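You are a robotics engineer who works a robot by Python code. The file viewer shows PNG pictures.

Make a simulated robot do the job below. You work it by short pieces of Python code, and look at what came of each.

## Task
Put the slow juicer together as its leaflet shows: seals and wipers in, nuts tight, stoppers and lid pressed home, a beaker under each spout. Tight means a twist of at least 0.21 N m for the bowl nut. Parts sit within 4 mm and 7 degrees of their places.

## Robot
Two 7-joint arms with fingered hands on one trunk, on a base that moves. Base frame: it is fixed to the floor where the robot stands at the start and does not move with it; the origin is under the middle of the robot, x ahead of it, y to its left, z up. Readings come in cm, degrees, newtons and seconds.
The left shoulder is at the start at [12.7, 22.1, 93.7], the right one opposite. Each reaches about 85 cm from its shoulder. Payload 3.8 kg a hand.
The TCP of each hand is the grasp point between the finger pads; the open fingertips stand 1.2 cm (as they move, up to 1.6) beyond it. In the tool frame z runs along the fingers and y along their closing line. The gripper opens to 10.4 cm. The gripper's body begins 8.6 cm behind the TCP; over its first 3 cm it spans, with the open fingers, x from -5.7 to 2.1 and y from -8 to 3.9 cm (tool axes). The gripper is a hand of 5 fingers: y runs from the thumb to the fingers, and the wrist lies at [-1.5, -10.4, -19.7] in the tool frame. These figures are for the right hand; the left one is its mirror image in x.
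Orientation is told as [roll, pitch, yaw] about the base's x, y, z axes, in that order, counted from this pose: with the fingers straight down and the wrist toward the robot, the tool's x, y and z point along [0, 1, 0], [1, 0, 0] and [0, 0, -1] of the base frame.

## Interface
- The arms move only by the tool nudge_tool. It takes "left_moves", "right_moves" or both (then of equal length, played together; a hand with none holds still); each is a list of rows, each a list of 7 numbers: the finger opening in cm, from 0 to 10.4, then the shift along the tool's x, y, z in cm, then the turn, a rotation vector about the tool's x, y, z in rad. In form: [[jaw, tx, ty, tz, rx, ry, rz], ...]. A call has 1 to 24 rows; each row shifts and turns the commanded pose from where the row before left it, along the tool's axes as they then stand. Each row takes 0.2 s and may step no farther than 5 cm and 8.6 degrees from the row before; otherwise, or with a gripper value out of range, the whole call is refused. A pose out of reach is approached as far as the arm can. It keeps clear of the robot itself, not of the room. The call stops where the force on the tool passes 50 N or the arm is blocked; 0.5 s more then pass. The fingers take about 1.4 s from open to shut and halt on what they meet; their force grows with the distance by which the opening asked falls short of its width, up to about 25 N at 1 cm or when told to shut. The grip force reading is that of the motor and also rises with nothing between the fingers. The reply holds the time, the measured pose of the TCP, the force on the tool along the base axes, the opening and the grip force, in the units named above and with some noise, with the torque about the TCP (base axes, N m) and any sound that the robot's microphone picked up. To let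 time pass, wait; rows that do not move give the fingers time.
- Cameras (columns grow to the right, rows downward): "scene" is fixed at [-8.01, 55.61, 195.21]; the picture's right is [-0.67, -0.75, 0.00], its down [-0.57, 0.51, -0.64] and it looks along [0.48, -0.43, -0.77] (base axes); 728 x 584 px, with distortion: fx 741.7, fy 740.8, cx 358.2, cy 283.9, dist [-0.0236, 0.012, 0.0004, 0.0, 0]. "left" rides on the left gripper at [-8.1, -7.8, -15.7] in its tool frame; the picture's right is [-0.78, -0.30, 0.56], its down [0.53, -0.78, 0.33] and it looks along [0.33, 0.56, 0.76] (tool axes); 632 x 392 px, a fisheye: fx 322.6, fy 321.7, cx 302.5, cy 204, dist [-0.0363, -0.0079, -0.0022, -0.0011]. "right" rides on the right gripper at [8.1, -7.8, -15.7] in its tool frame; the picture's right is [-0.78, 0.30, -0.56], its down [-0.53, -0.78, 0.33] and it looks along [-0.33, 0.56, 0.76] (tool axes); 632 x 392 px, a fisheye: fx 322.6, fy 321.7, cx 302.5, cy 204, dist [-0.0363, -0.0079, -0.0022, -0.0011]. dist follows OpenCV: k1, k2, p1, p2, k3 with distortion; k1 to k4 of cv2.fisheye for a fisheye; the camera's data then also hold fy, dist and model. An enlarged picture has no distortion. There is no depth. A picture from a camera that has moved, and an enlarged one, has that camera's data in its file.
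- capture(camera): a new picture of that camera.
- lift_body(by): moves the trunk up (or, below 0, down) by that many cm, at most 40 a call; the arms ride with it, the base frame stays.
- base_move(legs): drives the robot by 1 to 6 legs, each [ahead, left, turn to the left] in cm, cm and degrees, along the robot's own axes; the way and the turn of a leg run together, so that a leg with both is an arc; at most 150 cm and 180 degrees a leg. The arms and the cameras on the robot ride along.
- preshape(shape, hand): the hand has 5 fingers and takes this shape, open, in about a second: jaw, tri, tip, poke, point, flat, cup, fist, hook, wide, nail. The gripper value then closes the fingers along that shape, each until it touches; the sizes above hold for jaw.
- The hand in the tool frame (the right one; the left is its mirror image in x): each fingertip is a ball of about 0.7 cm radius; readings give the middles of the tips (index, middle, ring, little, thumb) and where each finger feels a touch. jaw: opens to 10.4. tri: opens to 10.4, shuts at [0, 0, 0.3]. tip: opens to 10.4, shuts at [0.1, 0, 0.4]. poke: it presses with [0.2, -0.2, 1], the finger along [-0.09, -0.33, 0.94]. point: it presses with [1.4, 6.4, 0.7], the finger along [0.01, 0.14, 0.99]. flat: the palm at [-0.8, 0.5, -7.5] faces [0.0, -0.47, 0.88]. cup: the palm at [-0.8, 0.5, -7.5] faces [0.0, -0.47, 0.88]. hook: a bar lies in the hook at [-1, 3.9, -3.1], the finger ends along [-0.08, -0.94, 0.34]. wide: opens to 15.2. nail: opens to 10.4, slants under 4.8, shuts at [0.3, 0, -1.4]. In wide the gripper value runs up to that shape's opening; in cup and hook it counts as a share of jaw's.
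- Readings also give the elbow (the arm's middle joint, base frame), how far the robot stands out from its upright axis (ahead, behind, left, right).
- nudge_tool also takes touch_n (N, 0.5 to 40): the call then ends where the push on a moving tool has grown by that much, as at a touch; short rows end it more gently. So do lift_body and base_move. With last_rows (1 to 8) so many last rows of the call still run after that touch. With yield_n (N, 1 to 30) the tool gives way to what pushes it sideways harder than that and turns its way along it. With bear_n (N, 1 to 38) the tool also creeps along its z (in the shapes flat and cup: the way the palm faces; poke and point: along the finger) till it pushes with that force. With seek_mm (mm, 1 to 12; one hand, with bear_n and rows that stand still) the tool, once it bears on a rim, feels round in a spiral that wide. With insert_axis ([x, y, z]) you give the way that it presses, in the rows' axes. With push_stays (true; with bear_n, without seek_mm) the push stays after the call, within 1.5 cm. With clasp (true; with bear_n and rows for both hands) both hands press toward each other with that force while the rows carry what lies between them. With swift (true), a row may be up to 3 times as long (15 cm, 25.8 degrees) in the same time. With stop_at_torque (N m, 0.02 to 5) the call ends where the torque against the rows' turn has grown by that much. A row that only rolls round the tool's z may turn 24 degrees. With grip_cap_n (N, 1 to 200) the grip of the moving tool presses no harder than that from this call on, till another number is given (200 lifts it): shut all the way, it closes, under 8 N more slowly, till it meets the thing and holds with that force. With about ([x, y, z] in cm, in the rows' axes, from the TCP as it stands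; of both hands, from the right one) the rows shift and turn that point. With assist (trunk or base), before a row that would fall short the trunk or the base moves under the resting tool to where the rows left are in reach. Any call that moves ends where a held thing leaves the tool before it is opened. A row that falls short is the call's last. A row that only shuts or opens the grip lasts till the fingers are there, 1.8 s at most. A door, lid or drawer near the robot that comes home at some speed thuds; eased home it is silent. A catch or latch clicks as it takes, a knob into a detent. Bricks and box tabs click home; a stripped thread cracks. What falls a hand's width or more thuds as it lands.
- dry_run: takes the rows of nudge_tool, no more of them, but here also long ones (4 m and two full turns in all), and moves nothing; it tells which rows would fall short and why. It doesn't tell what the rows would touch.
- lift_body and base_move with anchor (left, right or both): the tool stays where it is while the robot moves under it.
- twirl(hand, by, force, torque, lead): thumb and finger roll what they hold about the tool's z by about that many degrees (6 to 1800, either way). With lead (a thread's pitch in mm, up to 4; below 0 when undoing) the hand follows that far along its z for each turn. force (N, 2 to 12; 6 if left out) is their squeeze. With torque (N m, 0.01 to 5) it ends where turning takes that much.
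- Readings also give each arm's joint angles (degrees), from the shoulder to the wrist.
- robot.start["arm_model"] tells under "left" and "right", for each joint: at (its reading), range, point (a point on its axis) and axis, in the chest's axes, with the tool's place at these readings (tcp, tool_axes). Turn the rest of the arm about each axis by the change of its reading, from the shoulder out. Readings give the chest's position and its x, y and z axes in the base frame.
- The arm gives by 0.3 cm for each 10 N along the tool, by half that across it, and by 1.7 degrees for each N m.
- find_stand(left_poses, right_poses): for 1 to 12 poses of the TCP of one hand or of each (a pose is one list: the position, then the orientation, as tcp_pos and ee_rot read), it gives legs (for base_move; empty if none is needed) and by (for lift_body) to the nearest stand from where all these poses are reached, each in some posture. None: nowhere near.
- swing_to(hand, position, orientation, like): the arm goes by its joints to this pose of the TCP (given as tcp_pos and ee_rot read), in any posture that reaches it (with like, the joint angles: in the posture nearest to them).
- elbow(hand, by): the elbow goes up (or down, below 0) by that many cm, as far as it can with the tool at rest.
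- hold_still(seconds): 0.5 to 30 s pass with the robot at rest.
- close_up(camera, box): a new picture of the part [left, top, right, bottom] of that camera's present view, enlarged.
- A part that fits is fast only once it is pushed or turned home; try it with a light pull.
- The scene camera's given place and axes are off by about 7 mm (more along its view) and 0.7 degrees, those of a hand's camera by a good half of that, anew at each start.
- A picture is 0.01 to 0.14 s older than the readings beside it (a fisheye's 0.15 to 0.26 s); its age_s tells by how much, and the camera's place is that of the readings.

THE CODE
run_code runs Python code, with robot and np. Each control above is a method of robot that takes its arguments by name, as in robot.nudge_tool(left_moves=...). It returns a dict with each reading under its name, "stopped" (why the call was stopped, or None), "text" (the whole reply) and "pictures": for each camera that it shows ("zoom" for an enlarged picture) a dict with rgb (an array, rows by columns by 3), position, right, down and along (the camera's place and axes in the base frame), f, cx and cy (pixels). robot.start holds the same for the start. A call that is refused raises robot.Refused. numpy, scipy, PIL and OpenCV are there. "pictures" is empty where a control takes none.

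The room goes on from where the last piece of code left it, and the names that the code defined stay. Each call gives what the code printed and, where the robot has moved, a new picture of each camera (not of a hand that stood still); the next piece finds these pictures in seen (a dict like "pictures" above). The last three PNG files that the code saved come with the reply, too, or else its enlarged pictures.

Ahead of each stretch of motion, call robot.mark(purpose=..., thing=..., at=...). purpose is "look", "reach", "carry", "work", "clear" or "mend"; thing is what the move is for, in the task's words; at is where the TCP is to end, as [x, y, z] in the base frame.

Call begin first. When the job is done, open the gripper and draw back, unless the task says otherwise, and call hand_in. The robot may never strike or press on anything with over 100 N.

Request:
begin()

```text
The code runs in /workdir/runs/start0.
t: 0.0
left_tcp_pos: [50.97, 13.95, 114.57]
left_ee_rot: [0.0, 0.1, 0.0]
left_wrist_force: [0.7, 0.0, 0.3]
left_ft_torque: [0.02, -0.03, 0.02]
left_opening: 10.35
left_finger_force: 0.0
left_shape: jaw
left_fingertips: [[-0.55, 5.67, 0.25], [1.11, 5.89, 0.43], [2.79, 5.94, -0.07], [4.35, 5.69, -1.88], [0.0, -5.94, 0.15]]
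left_joint angles: [153.0, 34.3, -65.7, 84.5, 88.8, -115.2, 50.3]
left_elbow: [31.94, 36.28, 110.45]
right_tcp_pos: [41.19, -25.44, 110.02]
right_ee_rot: [0.0, 0.0, 0.0]
right_wrist_force: [0.7, -0.2, -0.4]
right_ft_torque: [-0.01, -0.04, -0.01]
right_opening: 10.36
right_finger_force: 0.0
right_shape: jaw
right_fingertips: [[0.61, 5.77, 0.3], [-1.16, 5.86, 0.42], [-2.84, 5.86, -0.03], [-4.28, 5.66, -1.83], [0.04, -5.94, 0.2]]
right_joint angles: [36.6, 122.4, 43.7, 109.7, 122.2, -92.8, 39.3]
right_elbow: [11.27, -45.56, 110.83]
trunk travel left (down, up): [-5.0, 40.6]
robot x, y, heading: [-0.18, -0.05, -0.1]
stands out: [58.7, 31.6, 44.1, 53.6]
chest position: [9.1, -0.1, 95.29]
chest axes: [[0.9097, 0.0, -0.4153], [0.0, 1.0, 0.0], [0.4153, 0.0, 0.9097]]
at 0 s; pictures: scene, right, left
```

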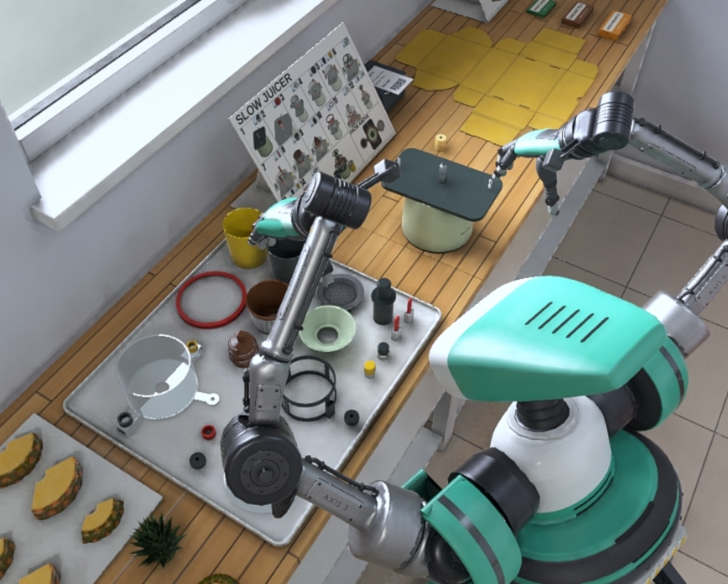

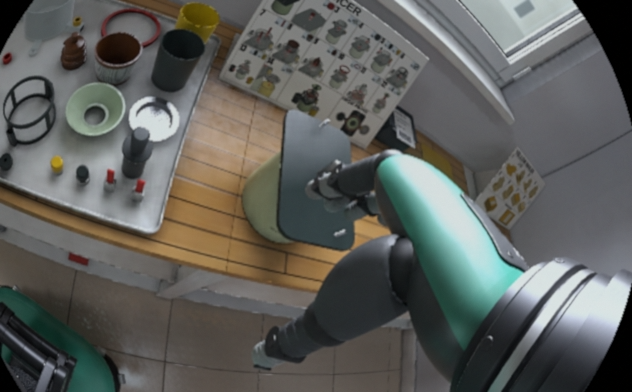

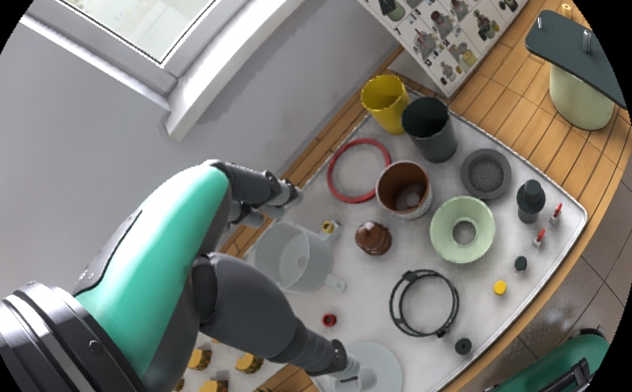

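```python
from PIL import Image
import cv2
def sv(p,name): Image.fromarray(p['rgb'] if isinstance(p,dict) else p).save(name)
r=robot.close_up(camera='scene',box=[220,15,405,205]); print(r['text']); sv(r['pictures']['zoom'],'a.png'); print(r['pictures']['zoom']['rgb'].shape, r['pictures']['zoom'].keys())
r=robot.close_up(camera='right',box=[215,0,435,155]); sv(r['pictures']['zoom'],'b.png')
print(robot.start.keys()); print(robot.start['arm_model'])
print({k:v for k,v in robot.start['pictures']['left'].items() if k!='rgb'})
```

```text
3.04 times; it has an f, cx and cy of its own
(581, 728, 3) dict_keys(['position', 'right', 'down', 'along', 'f', 'cx', 'cy', 'age_s', 'rgb'])
dict_keys(['stopped', 'text', 't', 'left_tcp_pos', 'left_ee_rot', 'left_wrist_force', 'left_ft_torque', 'left_opening', 'left_finger_force', 'left_shape', 'left_fingertips', 'left_joint angles', 'left_elbow', 'right_tcp_pos', 'right_ee_rot', 'right_wrist_force', 'right_ft_torque', 'right_opening', 'right_finger_force', 'right_shape', 'right_fingertips', 'right_joint angles', 'right_elbow', 'trunk travel left (down, up)', 'robot x, y, heading', 'stands out', 'chest position', 'chest axes', 'pictures', 'arm_model'])
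{'left': {'at': [152.96, 34.31, -65.68, 84.54, 88.77, -115.17, 50.26], 'range': [[-66.0, 170.0], [-23.0, 147.0], [-147.0, 147.0], [2.0, 144.0], [-164.0, 164.0], [-115.0, 115.0], [-172.0, 172.0]], 'point': [[3.96, 15.21, 0.01], [3.96, 22.11, 0.01], [7.25, 27.05, 6.46], [14.53, 36.35, 23.41], [14.65, 30.92, 32.86], [12.48, 15.4, 48.74], [17.32, 15.4, 46.11]], 'axis': [[0.0, -1.0, 0.0], [-0.8908, 0.0, 0.4544], [-0.3753, -0.5637, -0.7358], [0.9172, -0.3401, -0.2073], [0.0971, 0.6957, -0.7118], [-0.3666, -0.6399, -0.6754], [-0.8788, -0.0003, 0.4772]], 'slides': [False, False, False, False, False, False, False], 'tcp': [30.17, 13.91, 35.12], 'tool_axes': [[-0.0007, 1.0, -0.0006], [0.91, 0.0009, 0.4146], [0.4146, -0.0002, -0.91]]}, 'right': {'at': [36.65, 122.36, 43.68, 109.71, 122.22, -92.77, 39.33], 'range': [[-66.0, 170.0], [-23.0, 147.0], [-147.0, 147.0], [2.0, 144.0], [-164.0, 164.0], [-115.0, 115.0], [-172.0, 172.0]], 'point': [[3.96, -15.21, 0.01], [3.96, -22.11, 0.01], [1.16, -29.51, 3.78], [-4.69, -45.68, 15.22], [-1.93, -41.02, 24.68], [5.34, -26.9, 40.34], [10.18, -26.91, 37.72]], 'axis': [[0.0, -1.0, 0.0], [-0.8021, 0.0, -0.5972], [-0.3197, -0.8447, 0.4294], [-0.9188, 0.3871, 0.0775], [0.3259, 0.6329, 0.7023], [0.3013, -0.7736, 0.5574], [0.8793, -0.0007, -0.4763]], 'slides': [False, False, False, False, False, False, False], 'tcp': [23.04, -25.42, 26.74], 'tool_axes': [[0.0008, 1.0, -0.0001], [0.9096, -0.0006, 0.4156], [0.4156, -0.0004, -0.9096]]}}
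{'position': array([ 43.43,   5.72, 130.29]), 'right': array([-0.2952, -0.777 , -0.556 ]), 'down': array([-0.7778,  0.5333, -0.3324]), 'along': array([ 0.5548,  0.3344, -0.7618]), 'f': 322.6, 'cx': 302.5, 'cy': 204.0, 'fy': 321.7, 'dist': array([-0.0363, -0.0079, -0.0022, -0.0011]), 'model': 'fisheye', 'age_s': 0.237}
at 0 s; pictures: a.png, b.png
```

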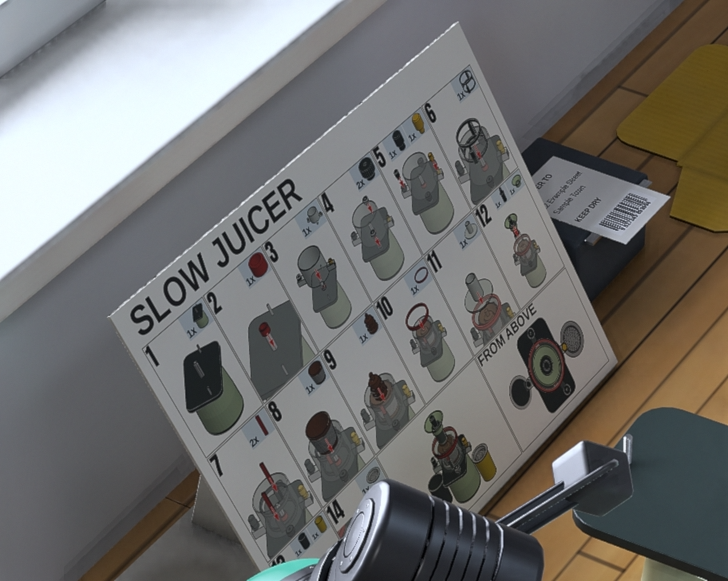

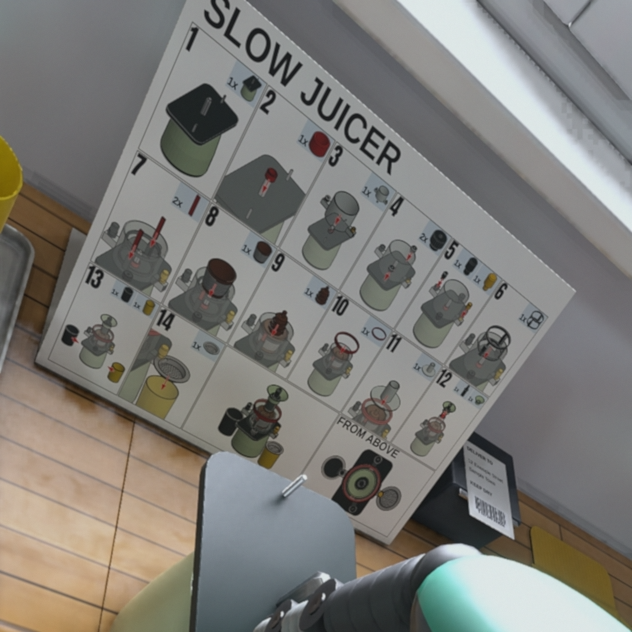

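```python
def cu(cam,box,name=None):
    r=robot.close_up(camera=cam,box=[int(b) for b in box]); p=r['pictures']['zoom']
    if name: sv(p,name)
    return p
a=cu('scene',[225,75,335,165],'a.png'); b=cu('scene',[290,25,400,115],'b.png'); c=cu('scene',[265,100,395,205],'c.png')
```

```text
at 0 s; pictures: a.png, b.png, c.png
```

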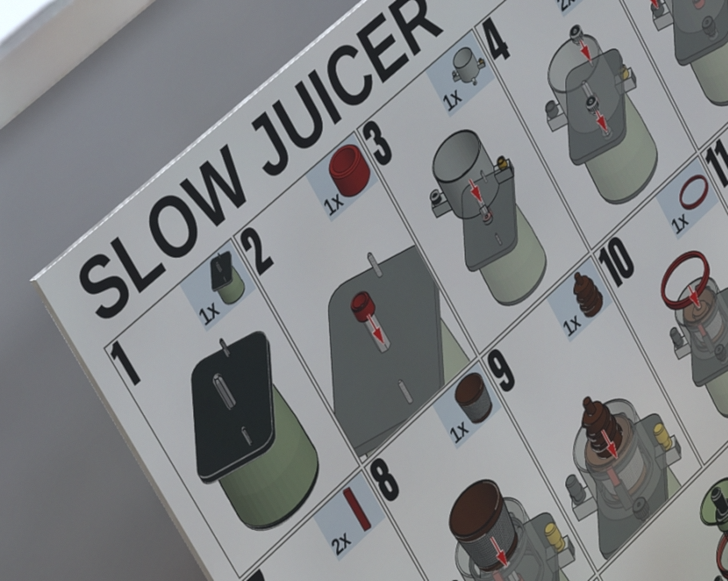

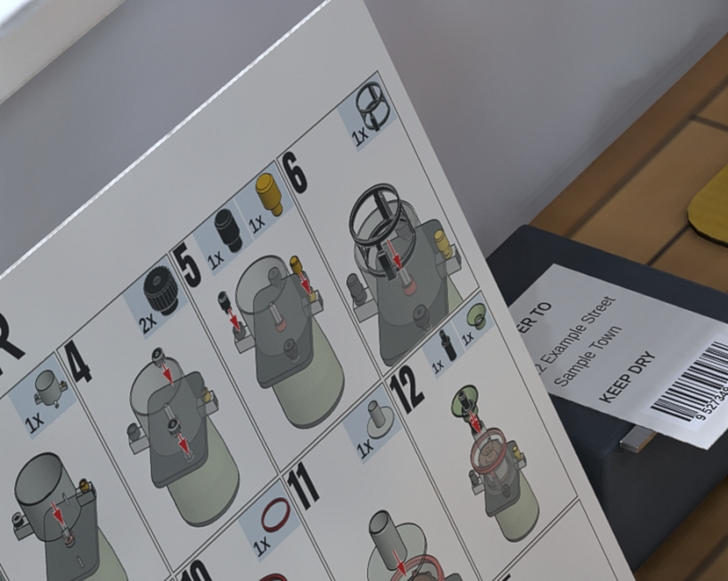

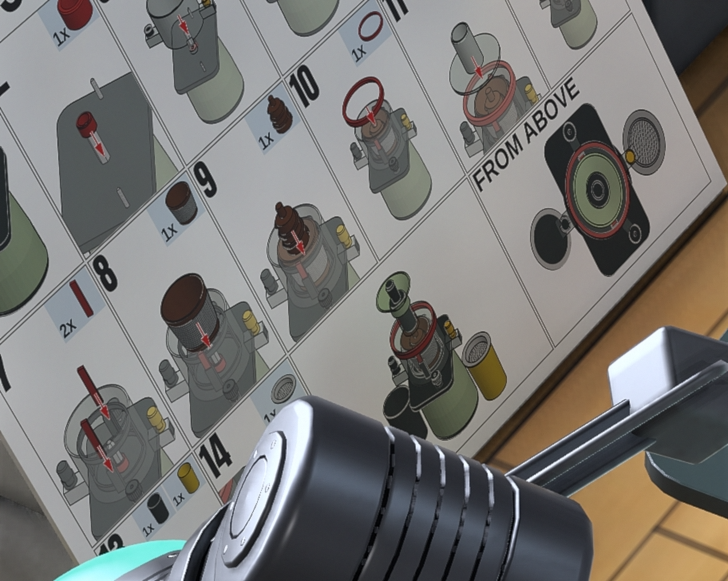

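```python
a=cu('right',[240,0,345,95],'a.png'); b=cu('right',[320,20,425,115],'b.png'); c=cu('right',[220,45,325,125],'c.png')
```

```text
at 0 s; pictures: a.png, b.png, c.png
```

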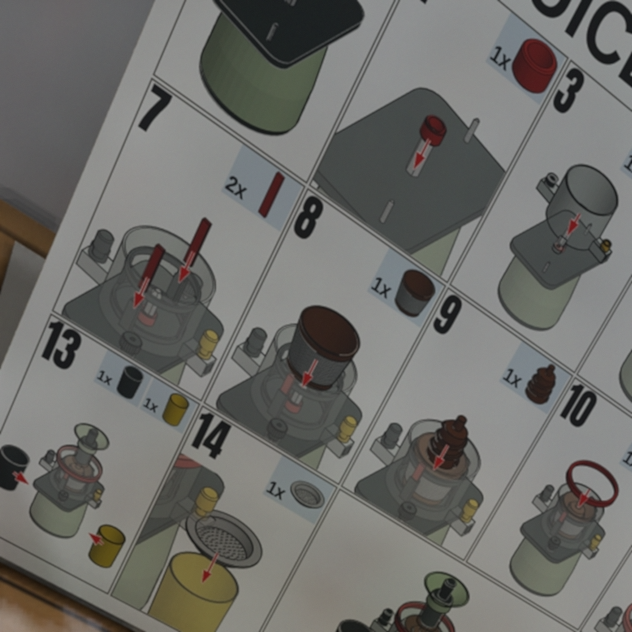

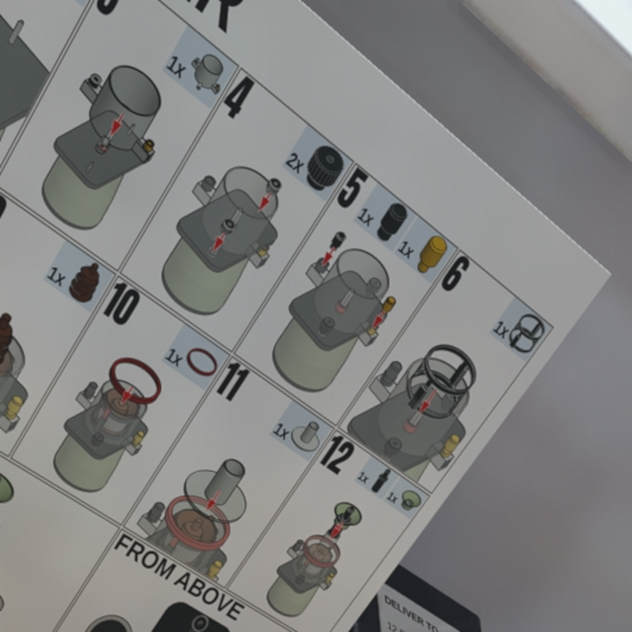

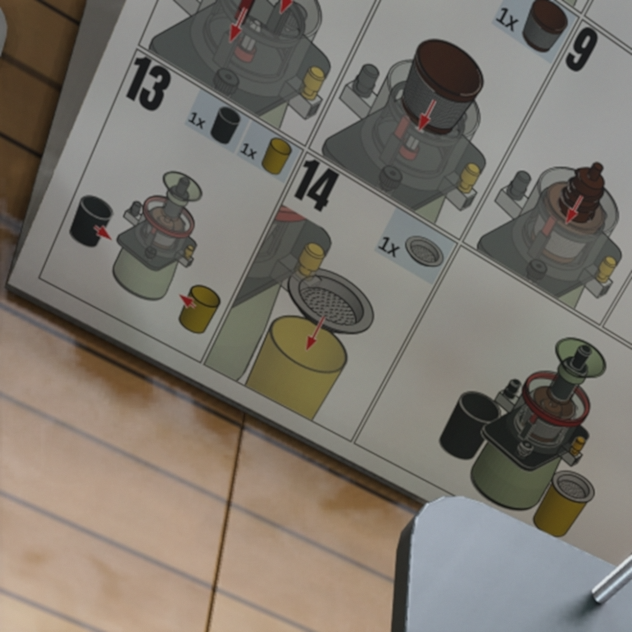

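```python
a=cu('scene',[95,320,240,480],'a.png'); b=cu('scene',[270,250,440,440],'b.png'); c=cu('scene',[160,195,320,375],'c.png')
```

```text
at 0 s; pictures: a.png, b.png, c.png
```

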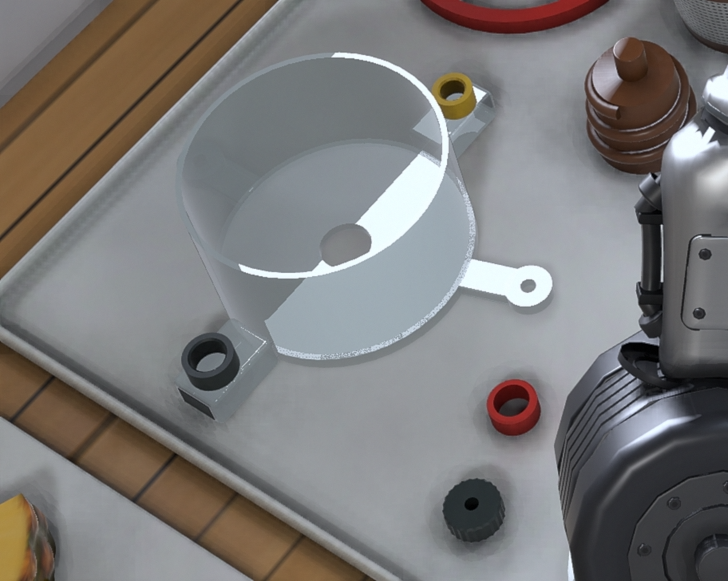

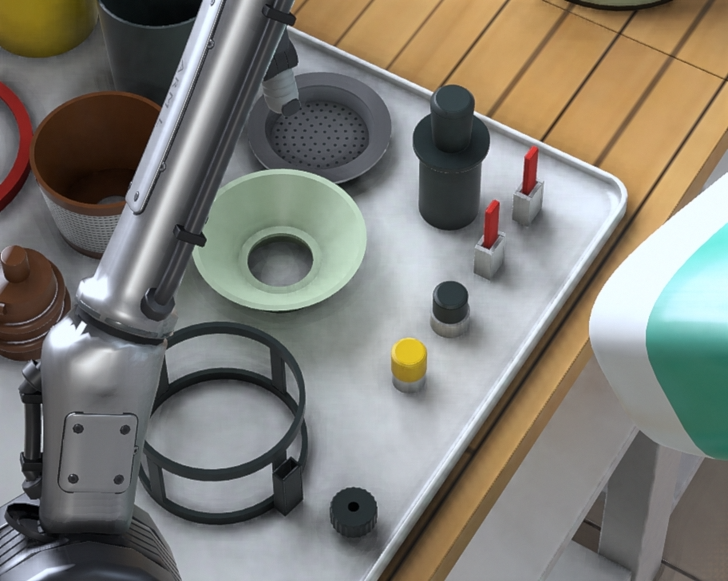

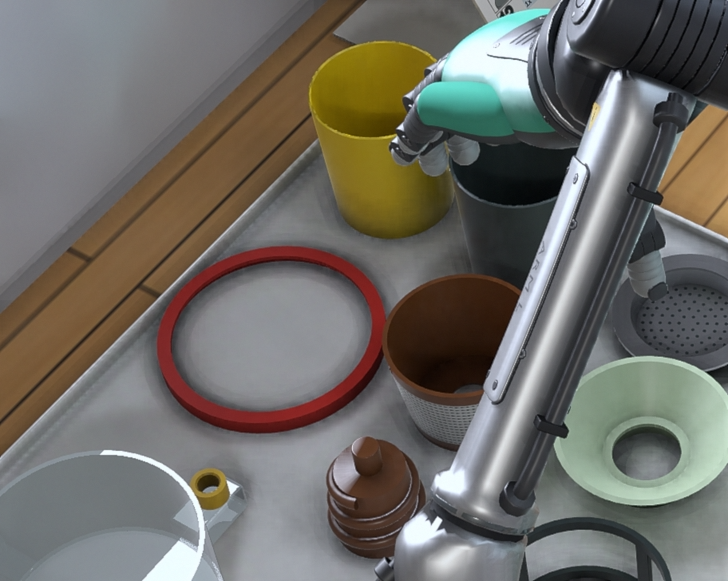

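```python
a=cu('left',[240,200,410,392],'a.png'); b=cu('left',[440,140,600,310],'b.png'); c=cu('left',[315,65,475,260],'c.png')
```

```text
at 0 s; pictures: a.png, b.png, c.png
```

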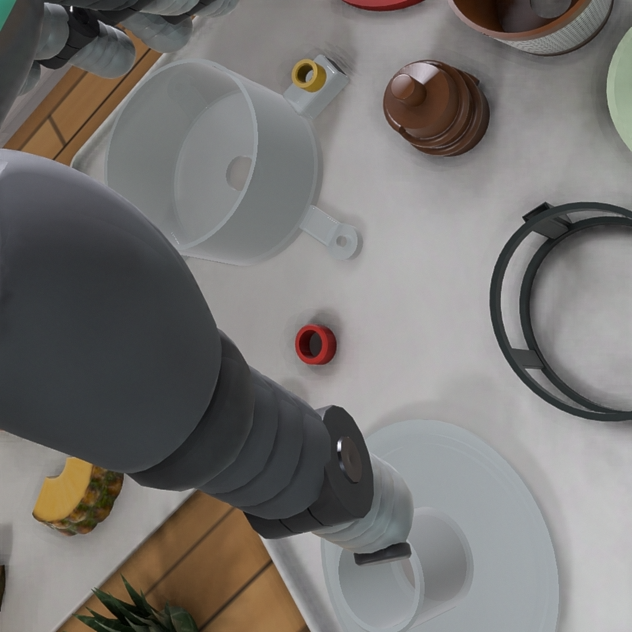

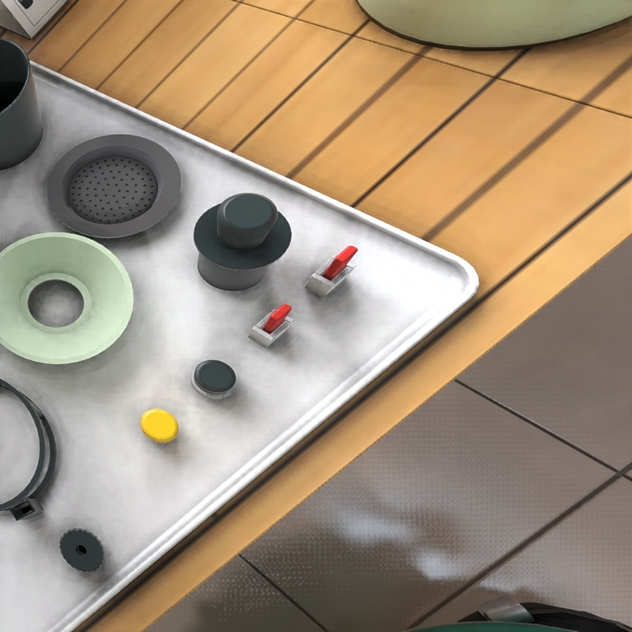

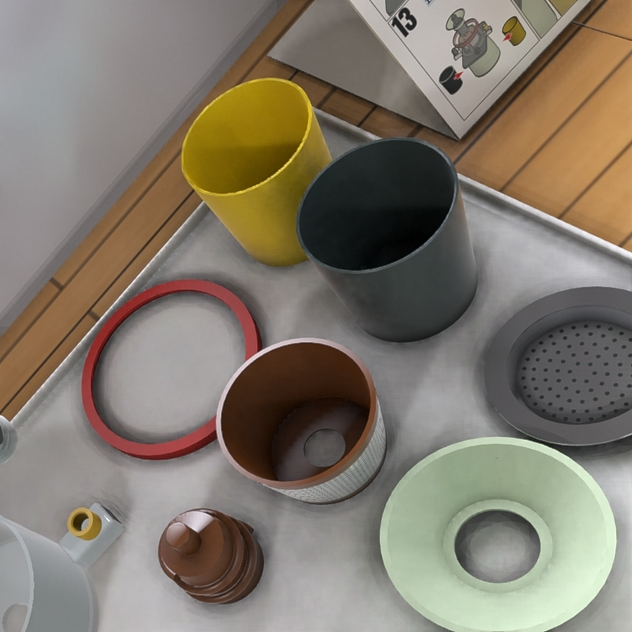

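```python
a=cu('scene',[375,125,510,260],'a.png'); b=cu('left',[370,250,490,370],'b.png'); c=cu('right',[0,60,190,220],'c.png')
```

```text
at 0 s; pictures: a.png, b.png, c.png
```

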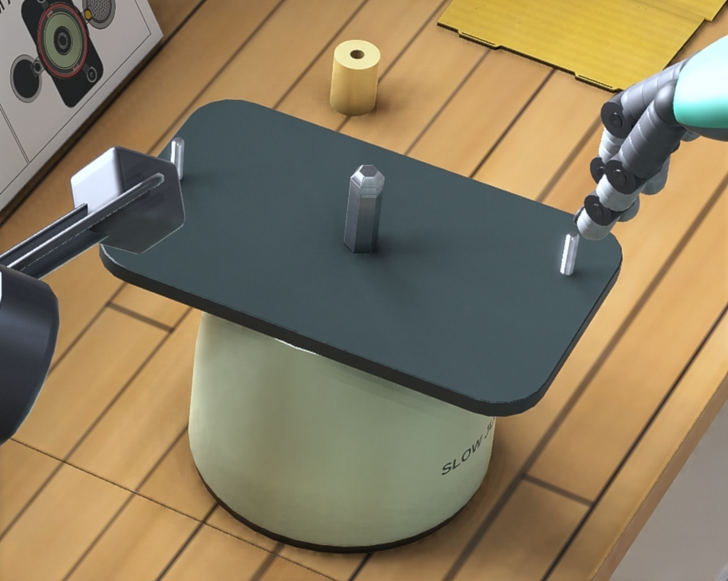

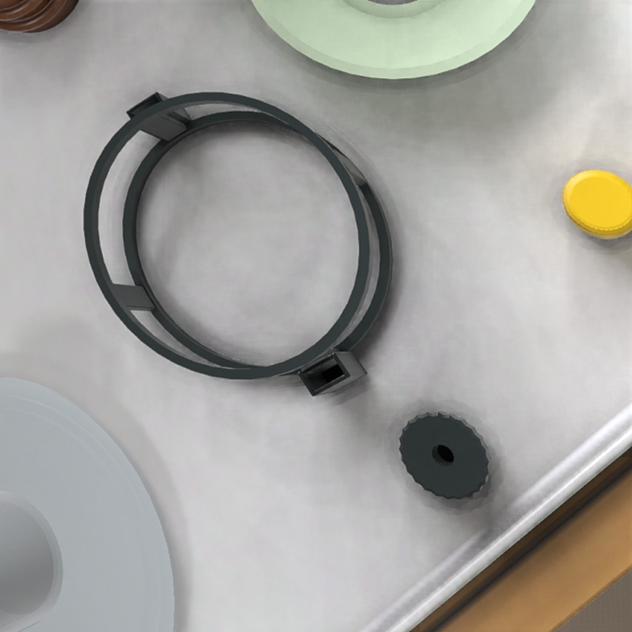

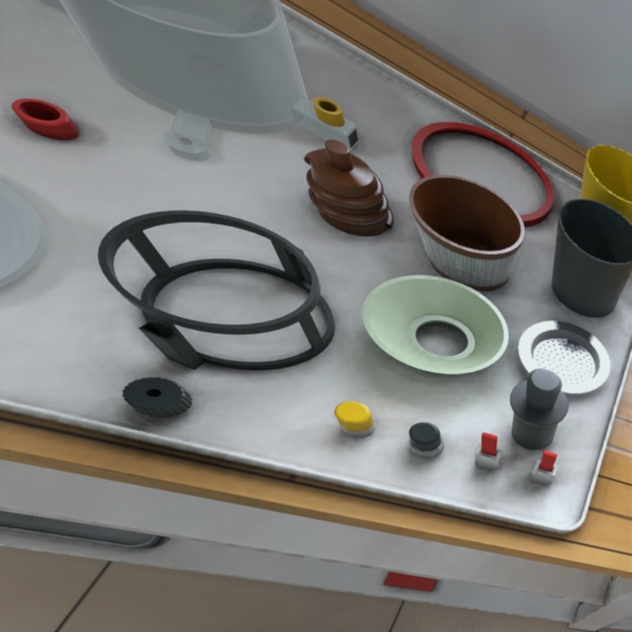

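```python
from scipy.spatial.transform import Rotation as Rot
from scipy.optimize import least_squares
np.set_printoptions(precision=2,suppress=True,linewidth=160)
def camR(p): return np.array([p['right'],p['down'],p['along']],float)  # rows
def proj(p,X):
    X=np.atleast_2d(np.array(X,float)); c=(X-np.array(p['position']))@camR(p).T
    f=p['f']; fy=p.get('fy',f); m=p.get('model',None); d=p.get('dist',None)
    if m=='fisheye':
        r=np.hypot(c[:,0],c[:,1]); th=np.arctan2(r,c[:,2]); td=th*(1+d[0]*th**2+d[1]*th**4+d[2]*th**6+d[3]*th**8)
        s=td/np.maximum(r,1e-9); x=c[:,0]*s; y=c[:,1]*s
    else:
        x=c[:,0]/c[:,2]; y=c[:,1]/c[:,2]
        if d is not None:
            r2=x*x+y*y; k=1+d[0]*r2+d[1]*r2**2+d[4]*r2**3
            x,y=x*k+2*d[2]*x*y+d[3]*(r2+2*x*x), y*k+d[2]*(r2+2*y*y)+2*d[3]*x*y
    return np.stack([f*x+p['cx'],fy*y+p['cy']],1)
def ray(p,uv):
    uv=np.atleast_2d(np.array(uv,float)); f=p['f']; fy=p.get('fy',f); m=p.get('model',None); d=p.get('dist',None)
    x=(uv[:,0]-p['cx'])/f; y=(uv[:,1]-p['cy'])/fy
    if m=='fisheye':
        td=np.hypot(x,y); th=td.copy()
        for i in range(20): th=td/(1+d[0]*th**2+d[1]*th**4+d[2]*th**6+d[3]*th**8)
        s=np.sin(th)/np.maximum(td,1e-9); c=np.stack([x*s,y*s,np.cos(th)],1)
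    else:
        if d is not None:
            x0,y0=x.copy(),y.copy()
            for i in range(10):
                r2=x*x+y*y; k=1+d[0]*r2+d[1]*r2**2+d[4]*r2**3
                x,y=(x0-2*d[2]*x*y-d[3]*(r2+2*x*x))/k,(y0-d[2]*(r2+2*y*y)-2*d[3]*x*y)/k
        c=np.stack([x,y,np.ones_like(x)],1); c/=np.linalg.norm(c,axis=1)[:,None]
    return c@camR(p)
def onz(p,uv,z):
    d=ray(p,uv); o=np.array(p['position']); t=(z-o[2])/d[:,2]; r=o+d*t[:,None]
    return r[0] if len(r)==1 else r
def tri(obs):
    A=np.zeros((3,3)); b=np.zeros(3); L=[]
    for p,uv in obs:
        d=ray(p,uv)[0]; d/=np.linalg.norm(d); o=np.array(p['position']); M=np.eye(3)-np.outer(d,d); A+=M; b+=M@o; L.append((M,o))
    X=np.linalg.solve(A,b); return X,np.array([np.linalg.norm(M@(X-o)) for M,o in L])
S0=robot.start['pictures']
Z={}
Z['s_bowl']=cu('scene',[95,320,240,480]); Z['s_r']=cu('scene',[270,250,440,440]); Z['s_b']=cu('scene',[160,195,320,375]); Z['s_base']=cu('scene',[375,125,510,260])
Z['l_bowl']=cu('left',[240,200,410,392]); Z['l_r']=cu('left',[440,140,600,310]); Z['l_b']=cu('left',[315,65,475,260]); Z['l_cage']=cu('left',[370,250,490,370]); Z['r_tray']=cu('right',[0,60,190,220])
Z['l_base']=cu('left',[510,0,632,135],'a.png'); Z['r_base']=cu('right',[235,100,385,260],'b.png')
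print('nut1',tri([(Z['s_r'],(353,507)),(Z['l_cage'],(443,454)),(Z['r_tray'],(153,393))]))
print('ystop',tri([(Z['s_r'],(409,351)),(Z['l_r'],(159,425)),(Z['r_tray'],(352,411))]))
print('dstop',tri([(Z['s_r'],(450,294)),(Z['l_r'],(214,375)),(Z['r_tray'],(424,433))]))
print('seal',tri([(Z['s_bowl'],(513,399)),(Z['l_bowl'],(313,344)),(Z['r_tray'],(40,110))]))
print('ear',tri([(Z['s_bowl'],(528,286)),(Z['l_bowl'],(342,241)),(Z['r_tray'],(186,141))]))
print('ysock',tri([(Z['s_bowl'],(452,89)),(Z['l_bowl'],(305,74)),(Z['r_tray'],(326,105))]))
print('auger',tri([(Z['s_bowl'],(629,50)),(Z['l_bowl'],(403,87)),(Z['r_tray'],(335,147))]))
print('pusher',tri([(Z['s_r'],(453,100)),(Z['l_r'],(250,213)),(Z['r_tray'],(545,379))]))
print('wip1',tri([(Z['s_r'],(493,203)),(Z['l_r'],(284,308)),(Z['r_tray'],(489,435))]))
print('wip2',tri([(Z['s_r'],(532,150)),(Z['l_r'],(350,250)),(Z['r_tray'],(550,453))]))
```

```text
nut1 (array([42.31, 11.92, 78.22]), array([0.27, 0.49, 0.33]))
ystop (array([47.54,  2.76, 79.51]), array([0.26, 0.48, 0.33]))
dstop (array([48.96, -2.  , 79.43]), array([0.29, 0.4 , 0.24]))
seal (array([57.35, 32.5 , 77.22]), array([0.38, 0.69, 0.39]))
ear (array([62.61, 28.17, 76.49]), array([0.35, 0.64, 0.37]))
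ysock (array([73.51, 25.02, 79.16]), array([0.42, 0.6 , 0.25]))
auger (array([66.64, 17.94, 83.28]), array([0.38, 0.51, 0.2 ]))
pusher (array([55.41, -8.  , 87.72]), array([0.3 , 0.46, 0.27]))
wip1 (array([50.35, -6.82, 83.24]), array([0.28, 0.31, 0.15]))
wip2 (array([ 51.73, -11.53,  83.34]), array([0.26, 0.29, 0.14]))
at 0 s; pictures: a.png, b.png
```

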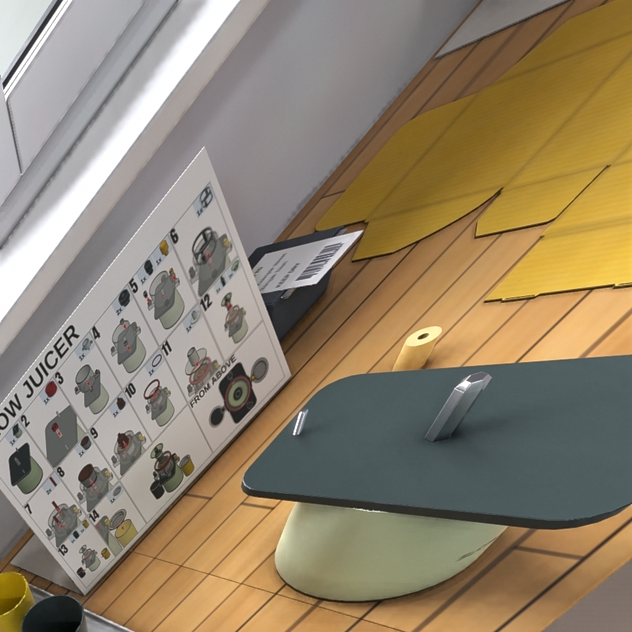

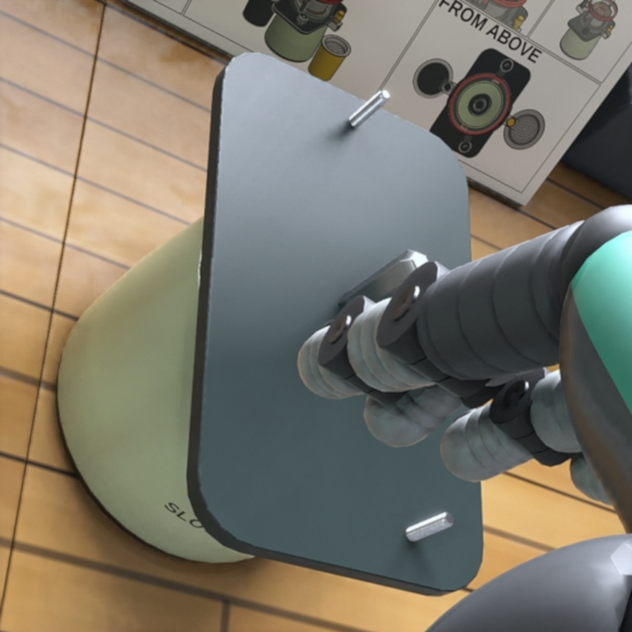

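```python
print('farstud top',tri([(Z['s_base'],(177,141)),(Z['l_base'],(305,412)),(Z['r_base'],(386,94))]))
print('farstud bot',tri([(Z['l_base'],(296,433)),(Z['r_base'],(353,123))]))
print('near top',tri([(Z['s_base'],(571,237)),(Z['r_base'],(449,519))]))
print('near bot',tri([(Z['s_base'],(566,271)),(Z['r_base'],(411,534))]))
print('shaft top',tri([(Z['s_base'],(367,172)),(Z['l_base'],(480,376)),(Z['r_base'],(416,257))]))
print('shaft bot',tri([(Z['s_base'],(361,243)),(Z['l_base'],(438,434))]))
def ortho(p,z,x0,x1,y0,y1,s=10,grid=5):
    xs=np.arange(x1,x0,-1/s); ys=np.arange(y1,y0,-1/s)
    X,Y=np.meshgrid(xs,ys,indexing='ij'); P=np.stack([X.ravel(),Y.ravel(),np.full(X.size,z)],1)
    uv=proj(p,P).astype(np.float32).reshape(X.shape+(2,))
    im=cv2.remap(p['rgb'],uv[...,0],uv[...,1],cv2.INTER_CUBIC)
    if grid:
        for x in np.arange(np.ceil(x0/grid)*grid,x1,grid):
            r=int(round((x1-x)*s)); cv2.line(im,(0,r),(8,r),(255,0,0),1); cv2.putText(im,'%g'%x,(10,r+4),0,0.35,(255,0,0),1)
            for y in np.arange(np.ceil(y0/grid)*grid,y1,grid): cv2.circle(im,(int(round((y1-y)*s)),r),1,(0,0,255),-1)
        for y in np.arange(np.ceil(y0/grid)*grid,y1,grid):
            c=int(round((y1-y)*s)); cv2.line(im,(c,0),(c,8),(255,0,0),1); cv2.putText(im,'%g'%y,(c-8,20),0,0.35,(255,0,0),1)
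    return im
sv(ortho(S0['scene'],76,25,100,-55,55,9),'a.png'); sv(ortho(S0['left'],76,25,100,-55,55,9),'b.png'); sv(ortho(S0['right'],76,25,100,-55,55,9),'c.png')
```

```text
farstud top (array([ 75.65, -31.02,  92.17]), array([0.39, 0.4 , 0.01]))
farstud bot (array([ 75.46, -30.98,  89.83]), array([0.02, 0.02]))
near top (array([ 58.5 , -40.31,  92.05]), array([0.15, 0.15]))
near bot (array([ 58.08, -39.87,  90.39]), array([0.18, 0.18]))
shaft top (array([ 65.49, -33.43,  95.39]), array([0.37, 0.22, 0.16]))
shaft bot (array([ 65.21, -32.85,  91.58]), array([0.19, 0.19]))
at 0 s; pictures: a.png, b.png, c.png
```

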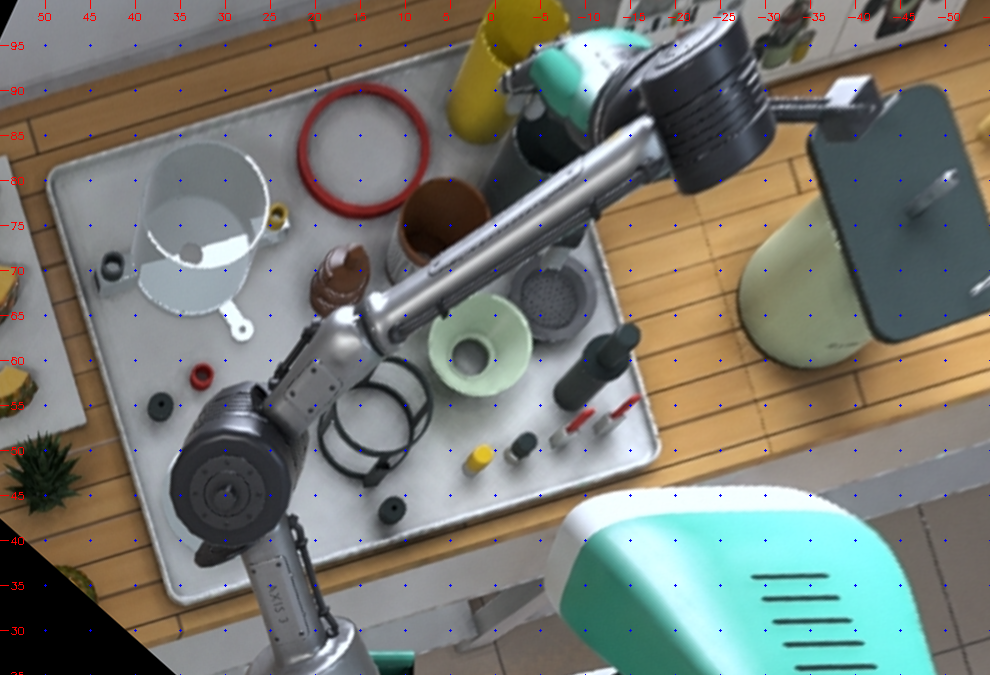

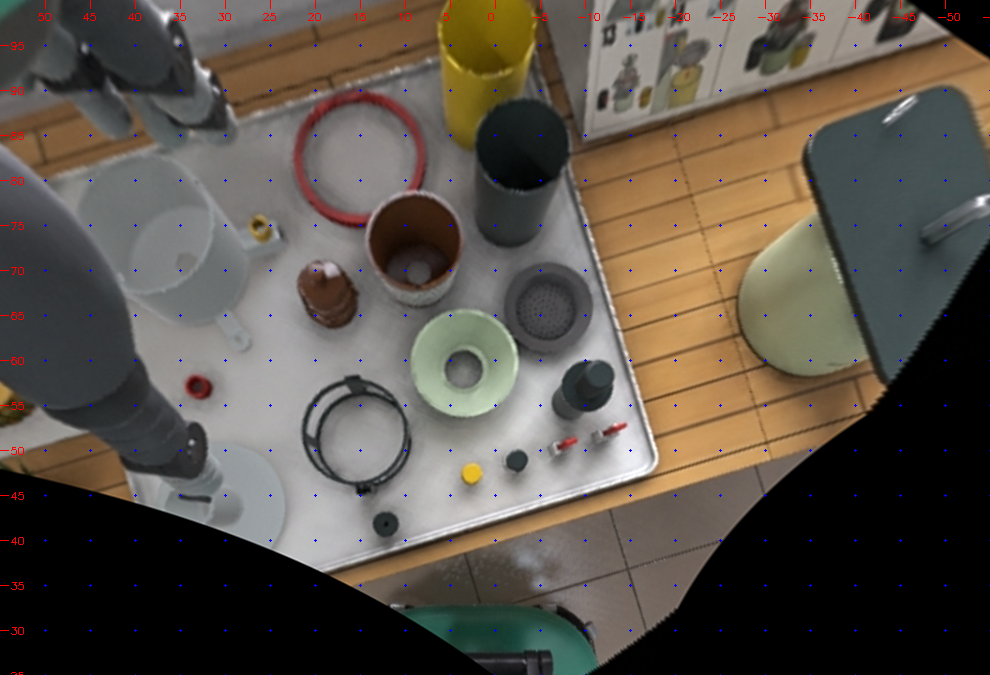

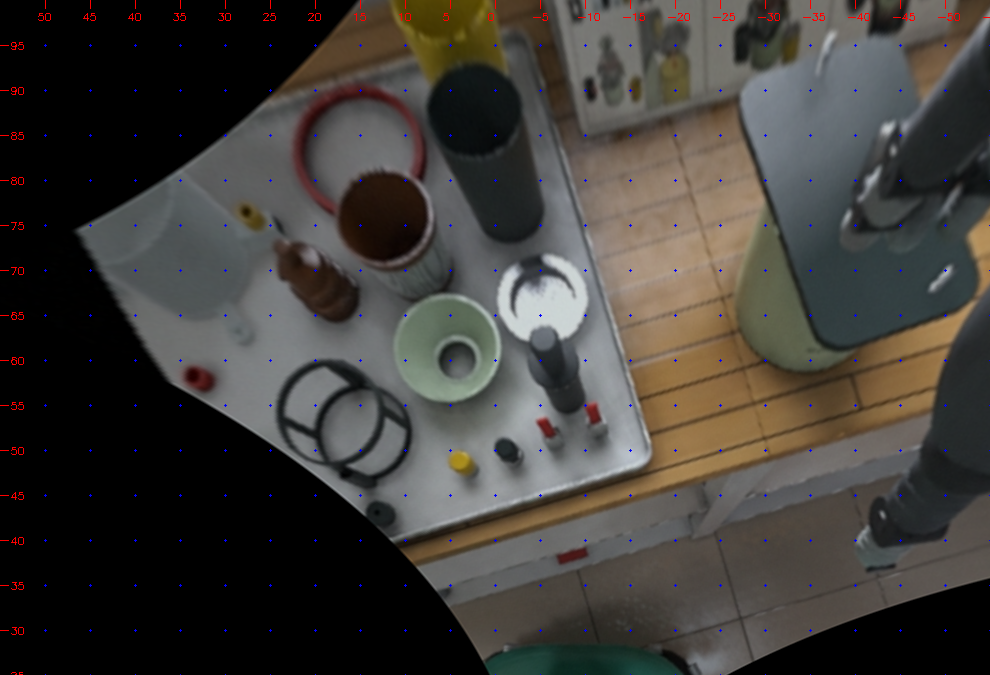

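```python
CUR=dict(S0)
def look(cam,X,size,name=None):
    p=CUR[cam]; uv=proj(p,X)[0]; d=np.linalg.norm(np.array(X)-p['position']); h=max(size/d*p['f']/2,8)
    H,W=p['rgb'].shape[:2]
    hx=min(h,uv[0],W-uv[0]); hy=min(h,uv[1],H-uv[1])
    if hx<4 or hy<4: return None
    if max(hx,hy)<h*0.99: box=[max(uv[0]-h,0),max(uv[1]-h,0),min(uv[0]+h,W),min(uv[1]+h,H)]
    else: box=[uv[0]-hx,uv[1]-hy,uv[0]+hx,uv[1]+hy]
    return cu(cam,np.round(box),name)
parts0={'seal':([57.3,32.5,76.5],8),'bowl':([71,33.5,79],24),'nut1':([42.3,11.9,77],8),'nut2':([54,37.5,77],8),'ystop':([47.5,2.8,78],8),'dstop':([49,-2,78],8),
'cage':([52,15.3,78],16),'wip1':([50.3,-6.8,80],10),'wip2':([51.7,-11.5,80],10),'strainer':([70.5,8.5,79],14),'auger':([66.6,18,79],11),'ring':([83,15,76],17),'lid':([44,30,79],18),
'funnel':([59,3.5,78],14),'pusher':([55.4,-8,82],14),'ybeak':([87.5,1.5,81],15),'dbeak':([77,-1.7,81],16),'sieve':([66,-5.5,76],12),'base':([66,-34,90],26)}
V0={}
for k,(X,s) in parts0.items():
    for c in ['scene','left','right']:
        try: V0[k,c]=look(c,X,s)
        except Exception as e: print(k,c,e); V0[k,c]=None
def mont(ims,name,cols=3,w=520):
    out=[]
    for im in ims:
        if im is None: out.append(np.zeros((w,w,3),np.uint8)); continue
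        im=im['rgb'] if isinstance(im,dict) else im
        s=w/max(im.shape[:2]); t=cv2.resize(im,None,fx=s,fy=s,interpolation=cv2.INTER_AREA if s<1 else cv2.INTER_CUBIC)
        o=np.zeros((w,w,3),np.uint8); o[:min(w,t.shape[0]),:min(w,t.shape[1])]=t[:w,:w]; out.append(o)
    while len(out)%cols: out.append(np.zeros((w,w,3),np.uint8))
    sv(np.vstack([np.hstack(out[i:i+cols]) for i in range(0,len(out),cols)]),name)
cams=['scene','left','right']
mont([V0[k,c] for k in ['seal','bowl'] for c in cams],'a.png')
mont([V0[k,c] for k in ['nut1','ystop'] for c in cams],'b.png')
mont([V0[k,c] for k in ['wip1','cage'] for c in cams],'c.png')
```

```text
at 0 s; pictures: a.png, b.png, c.png
```

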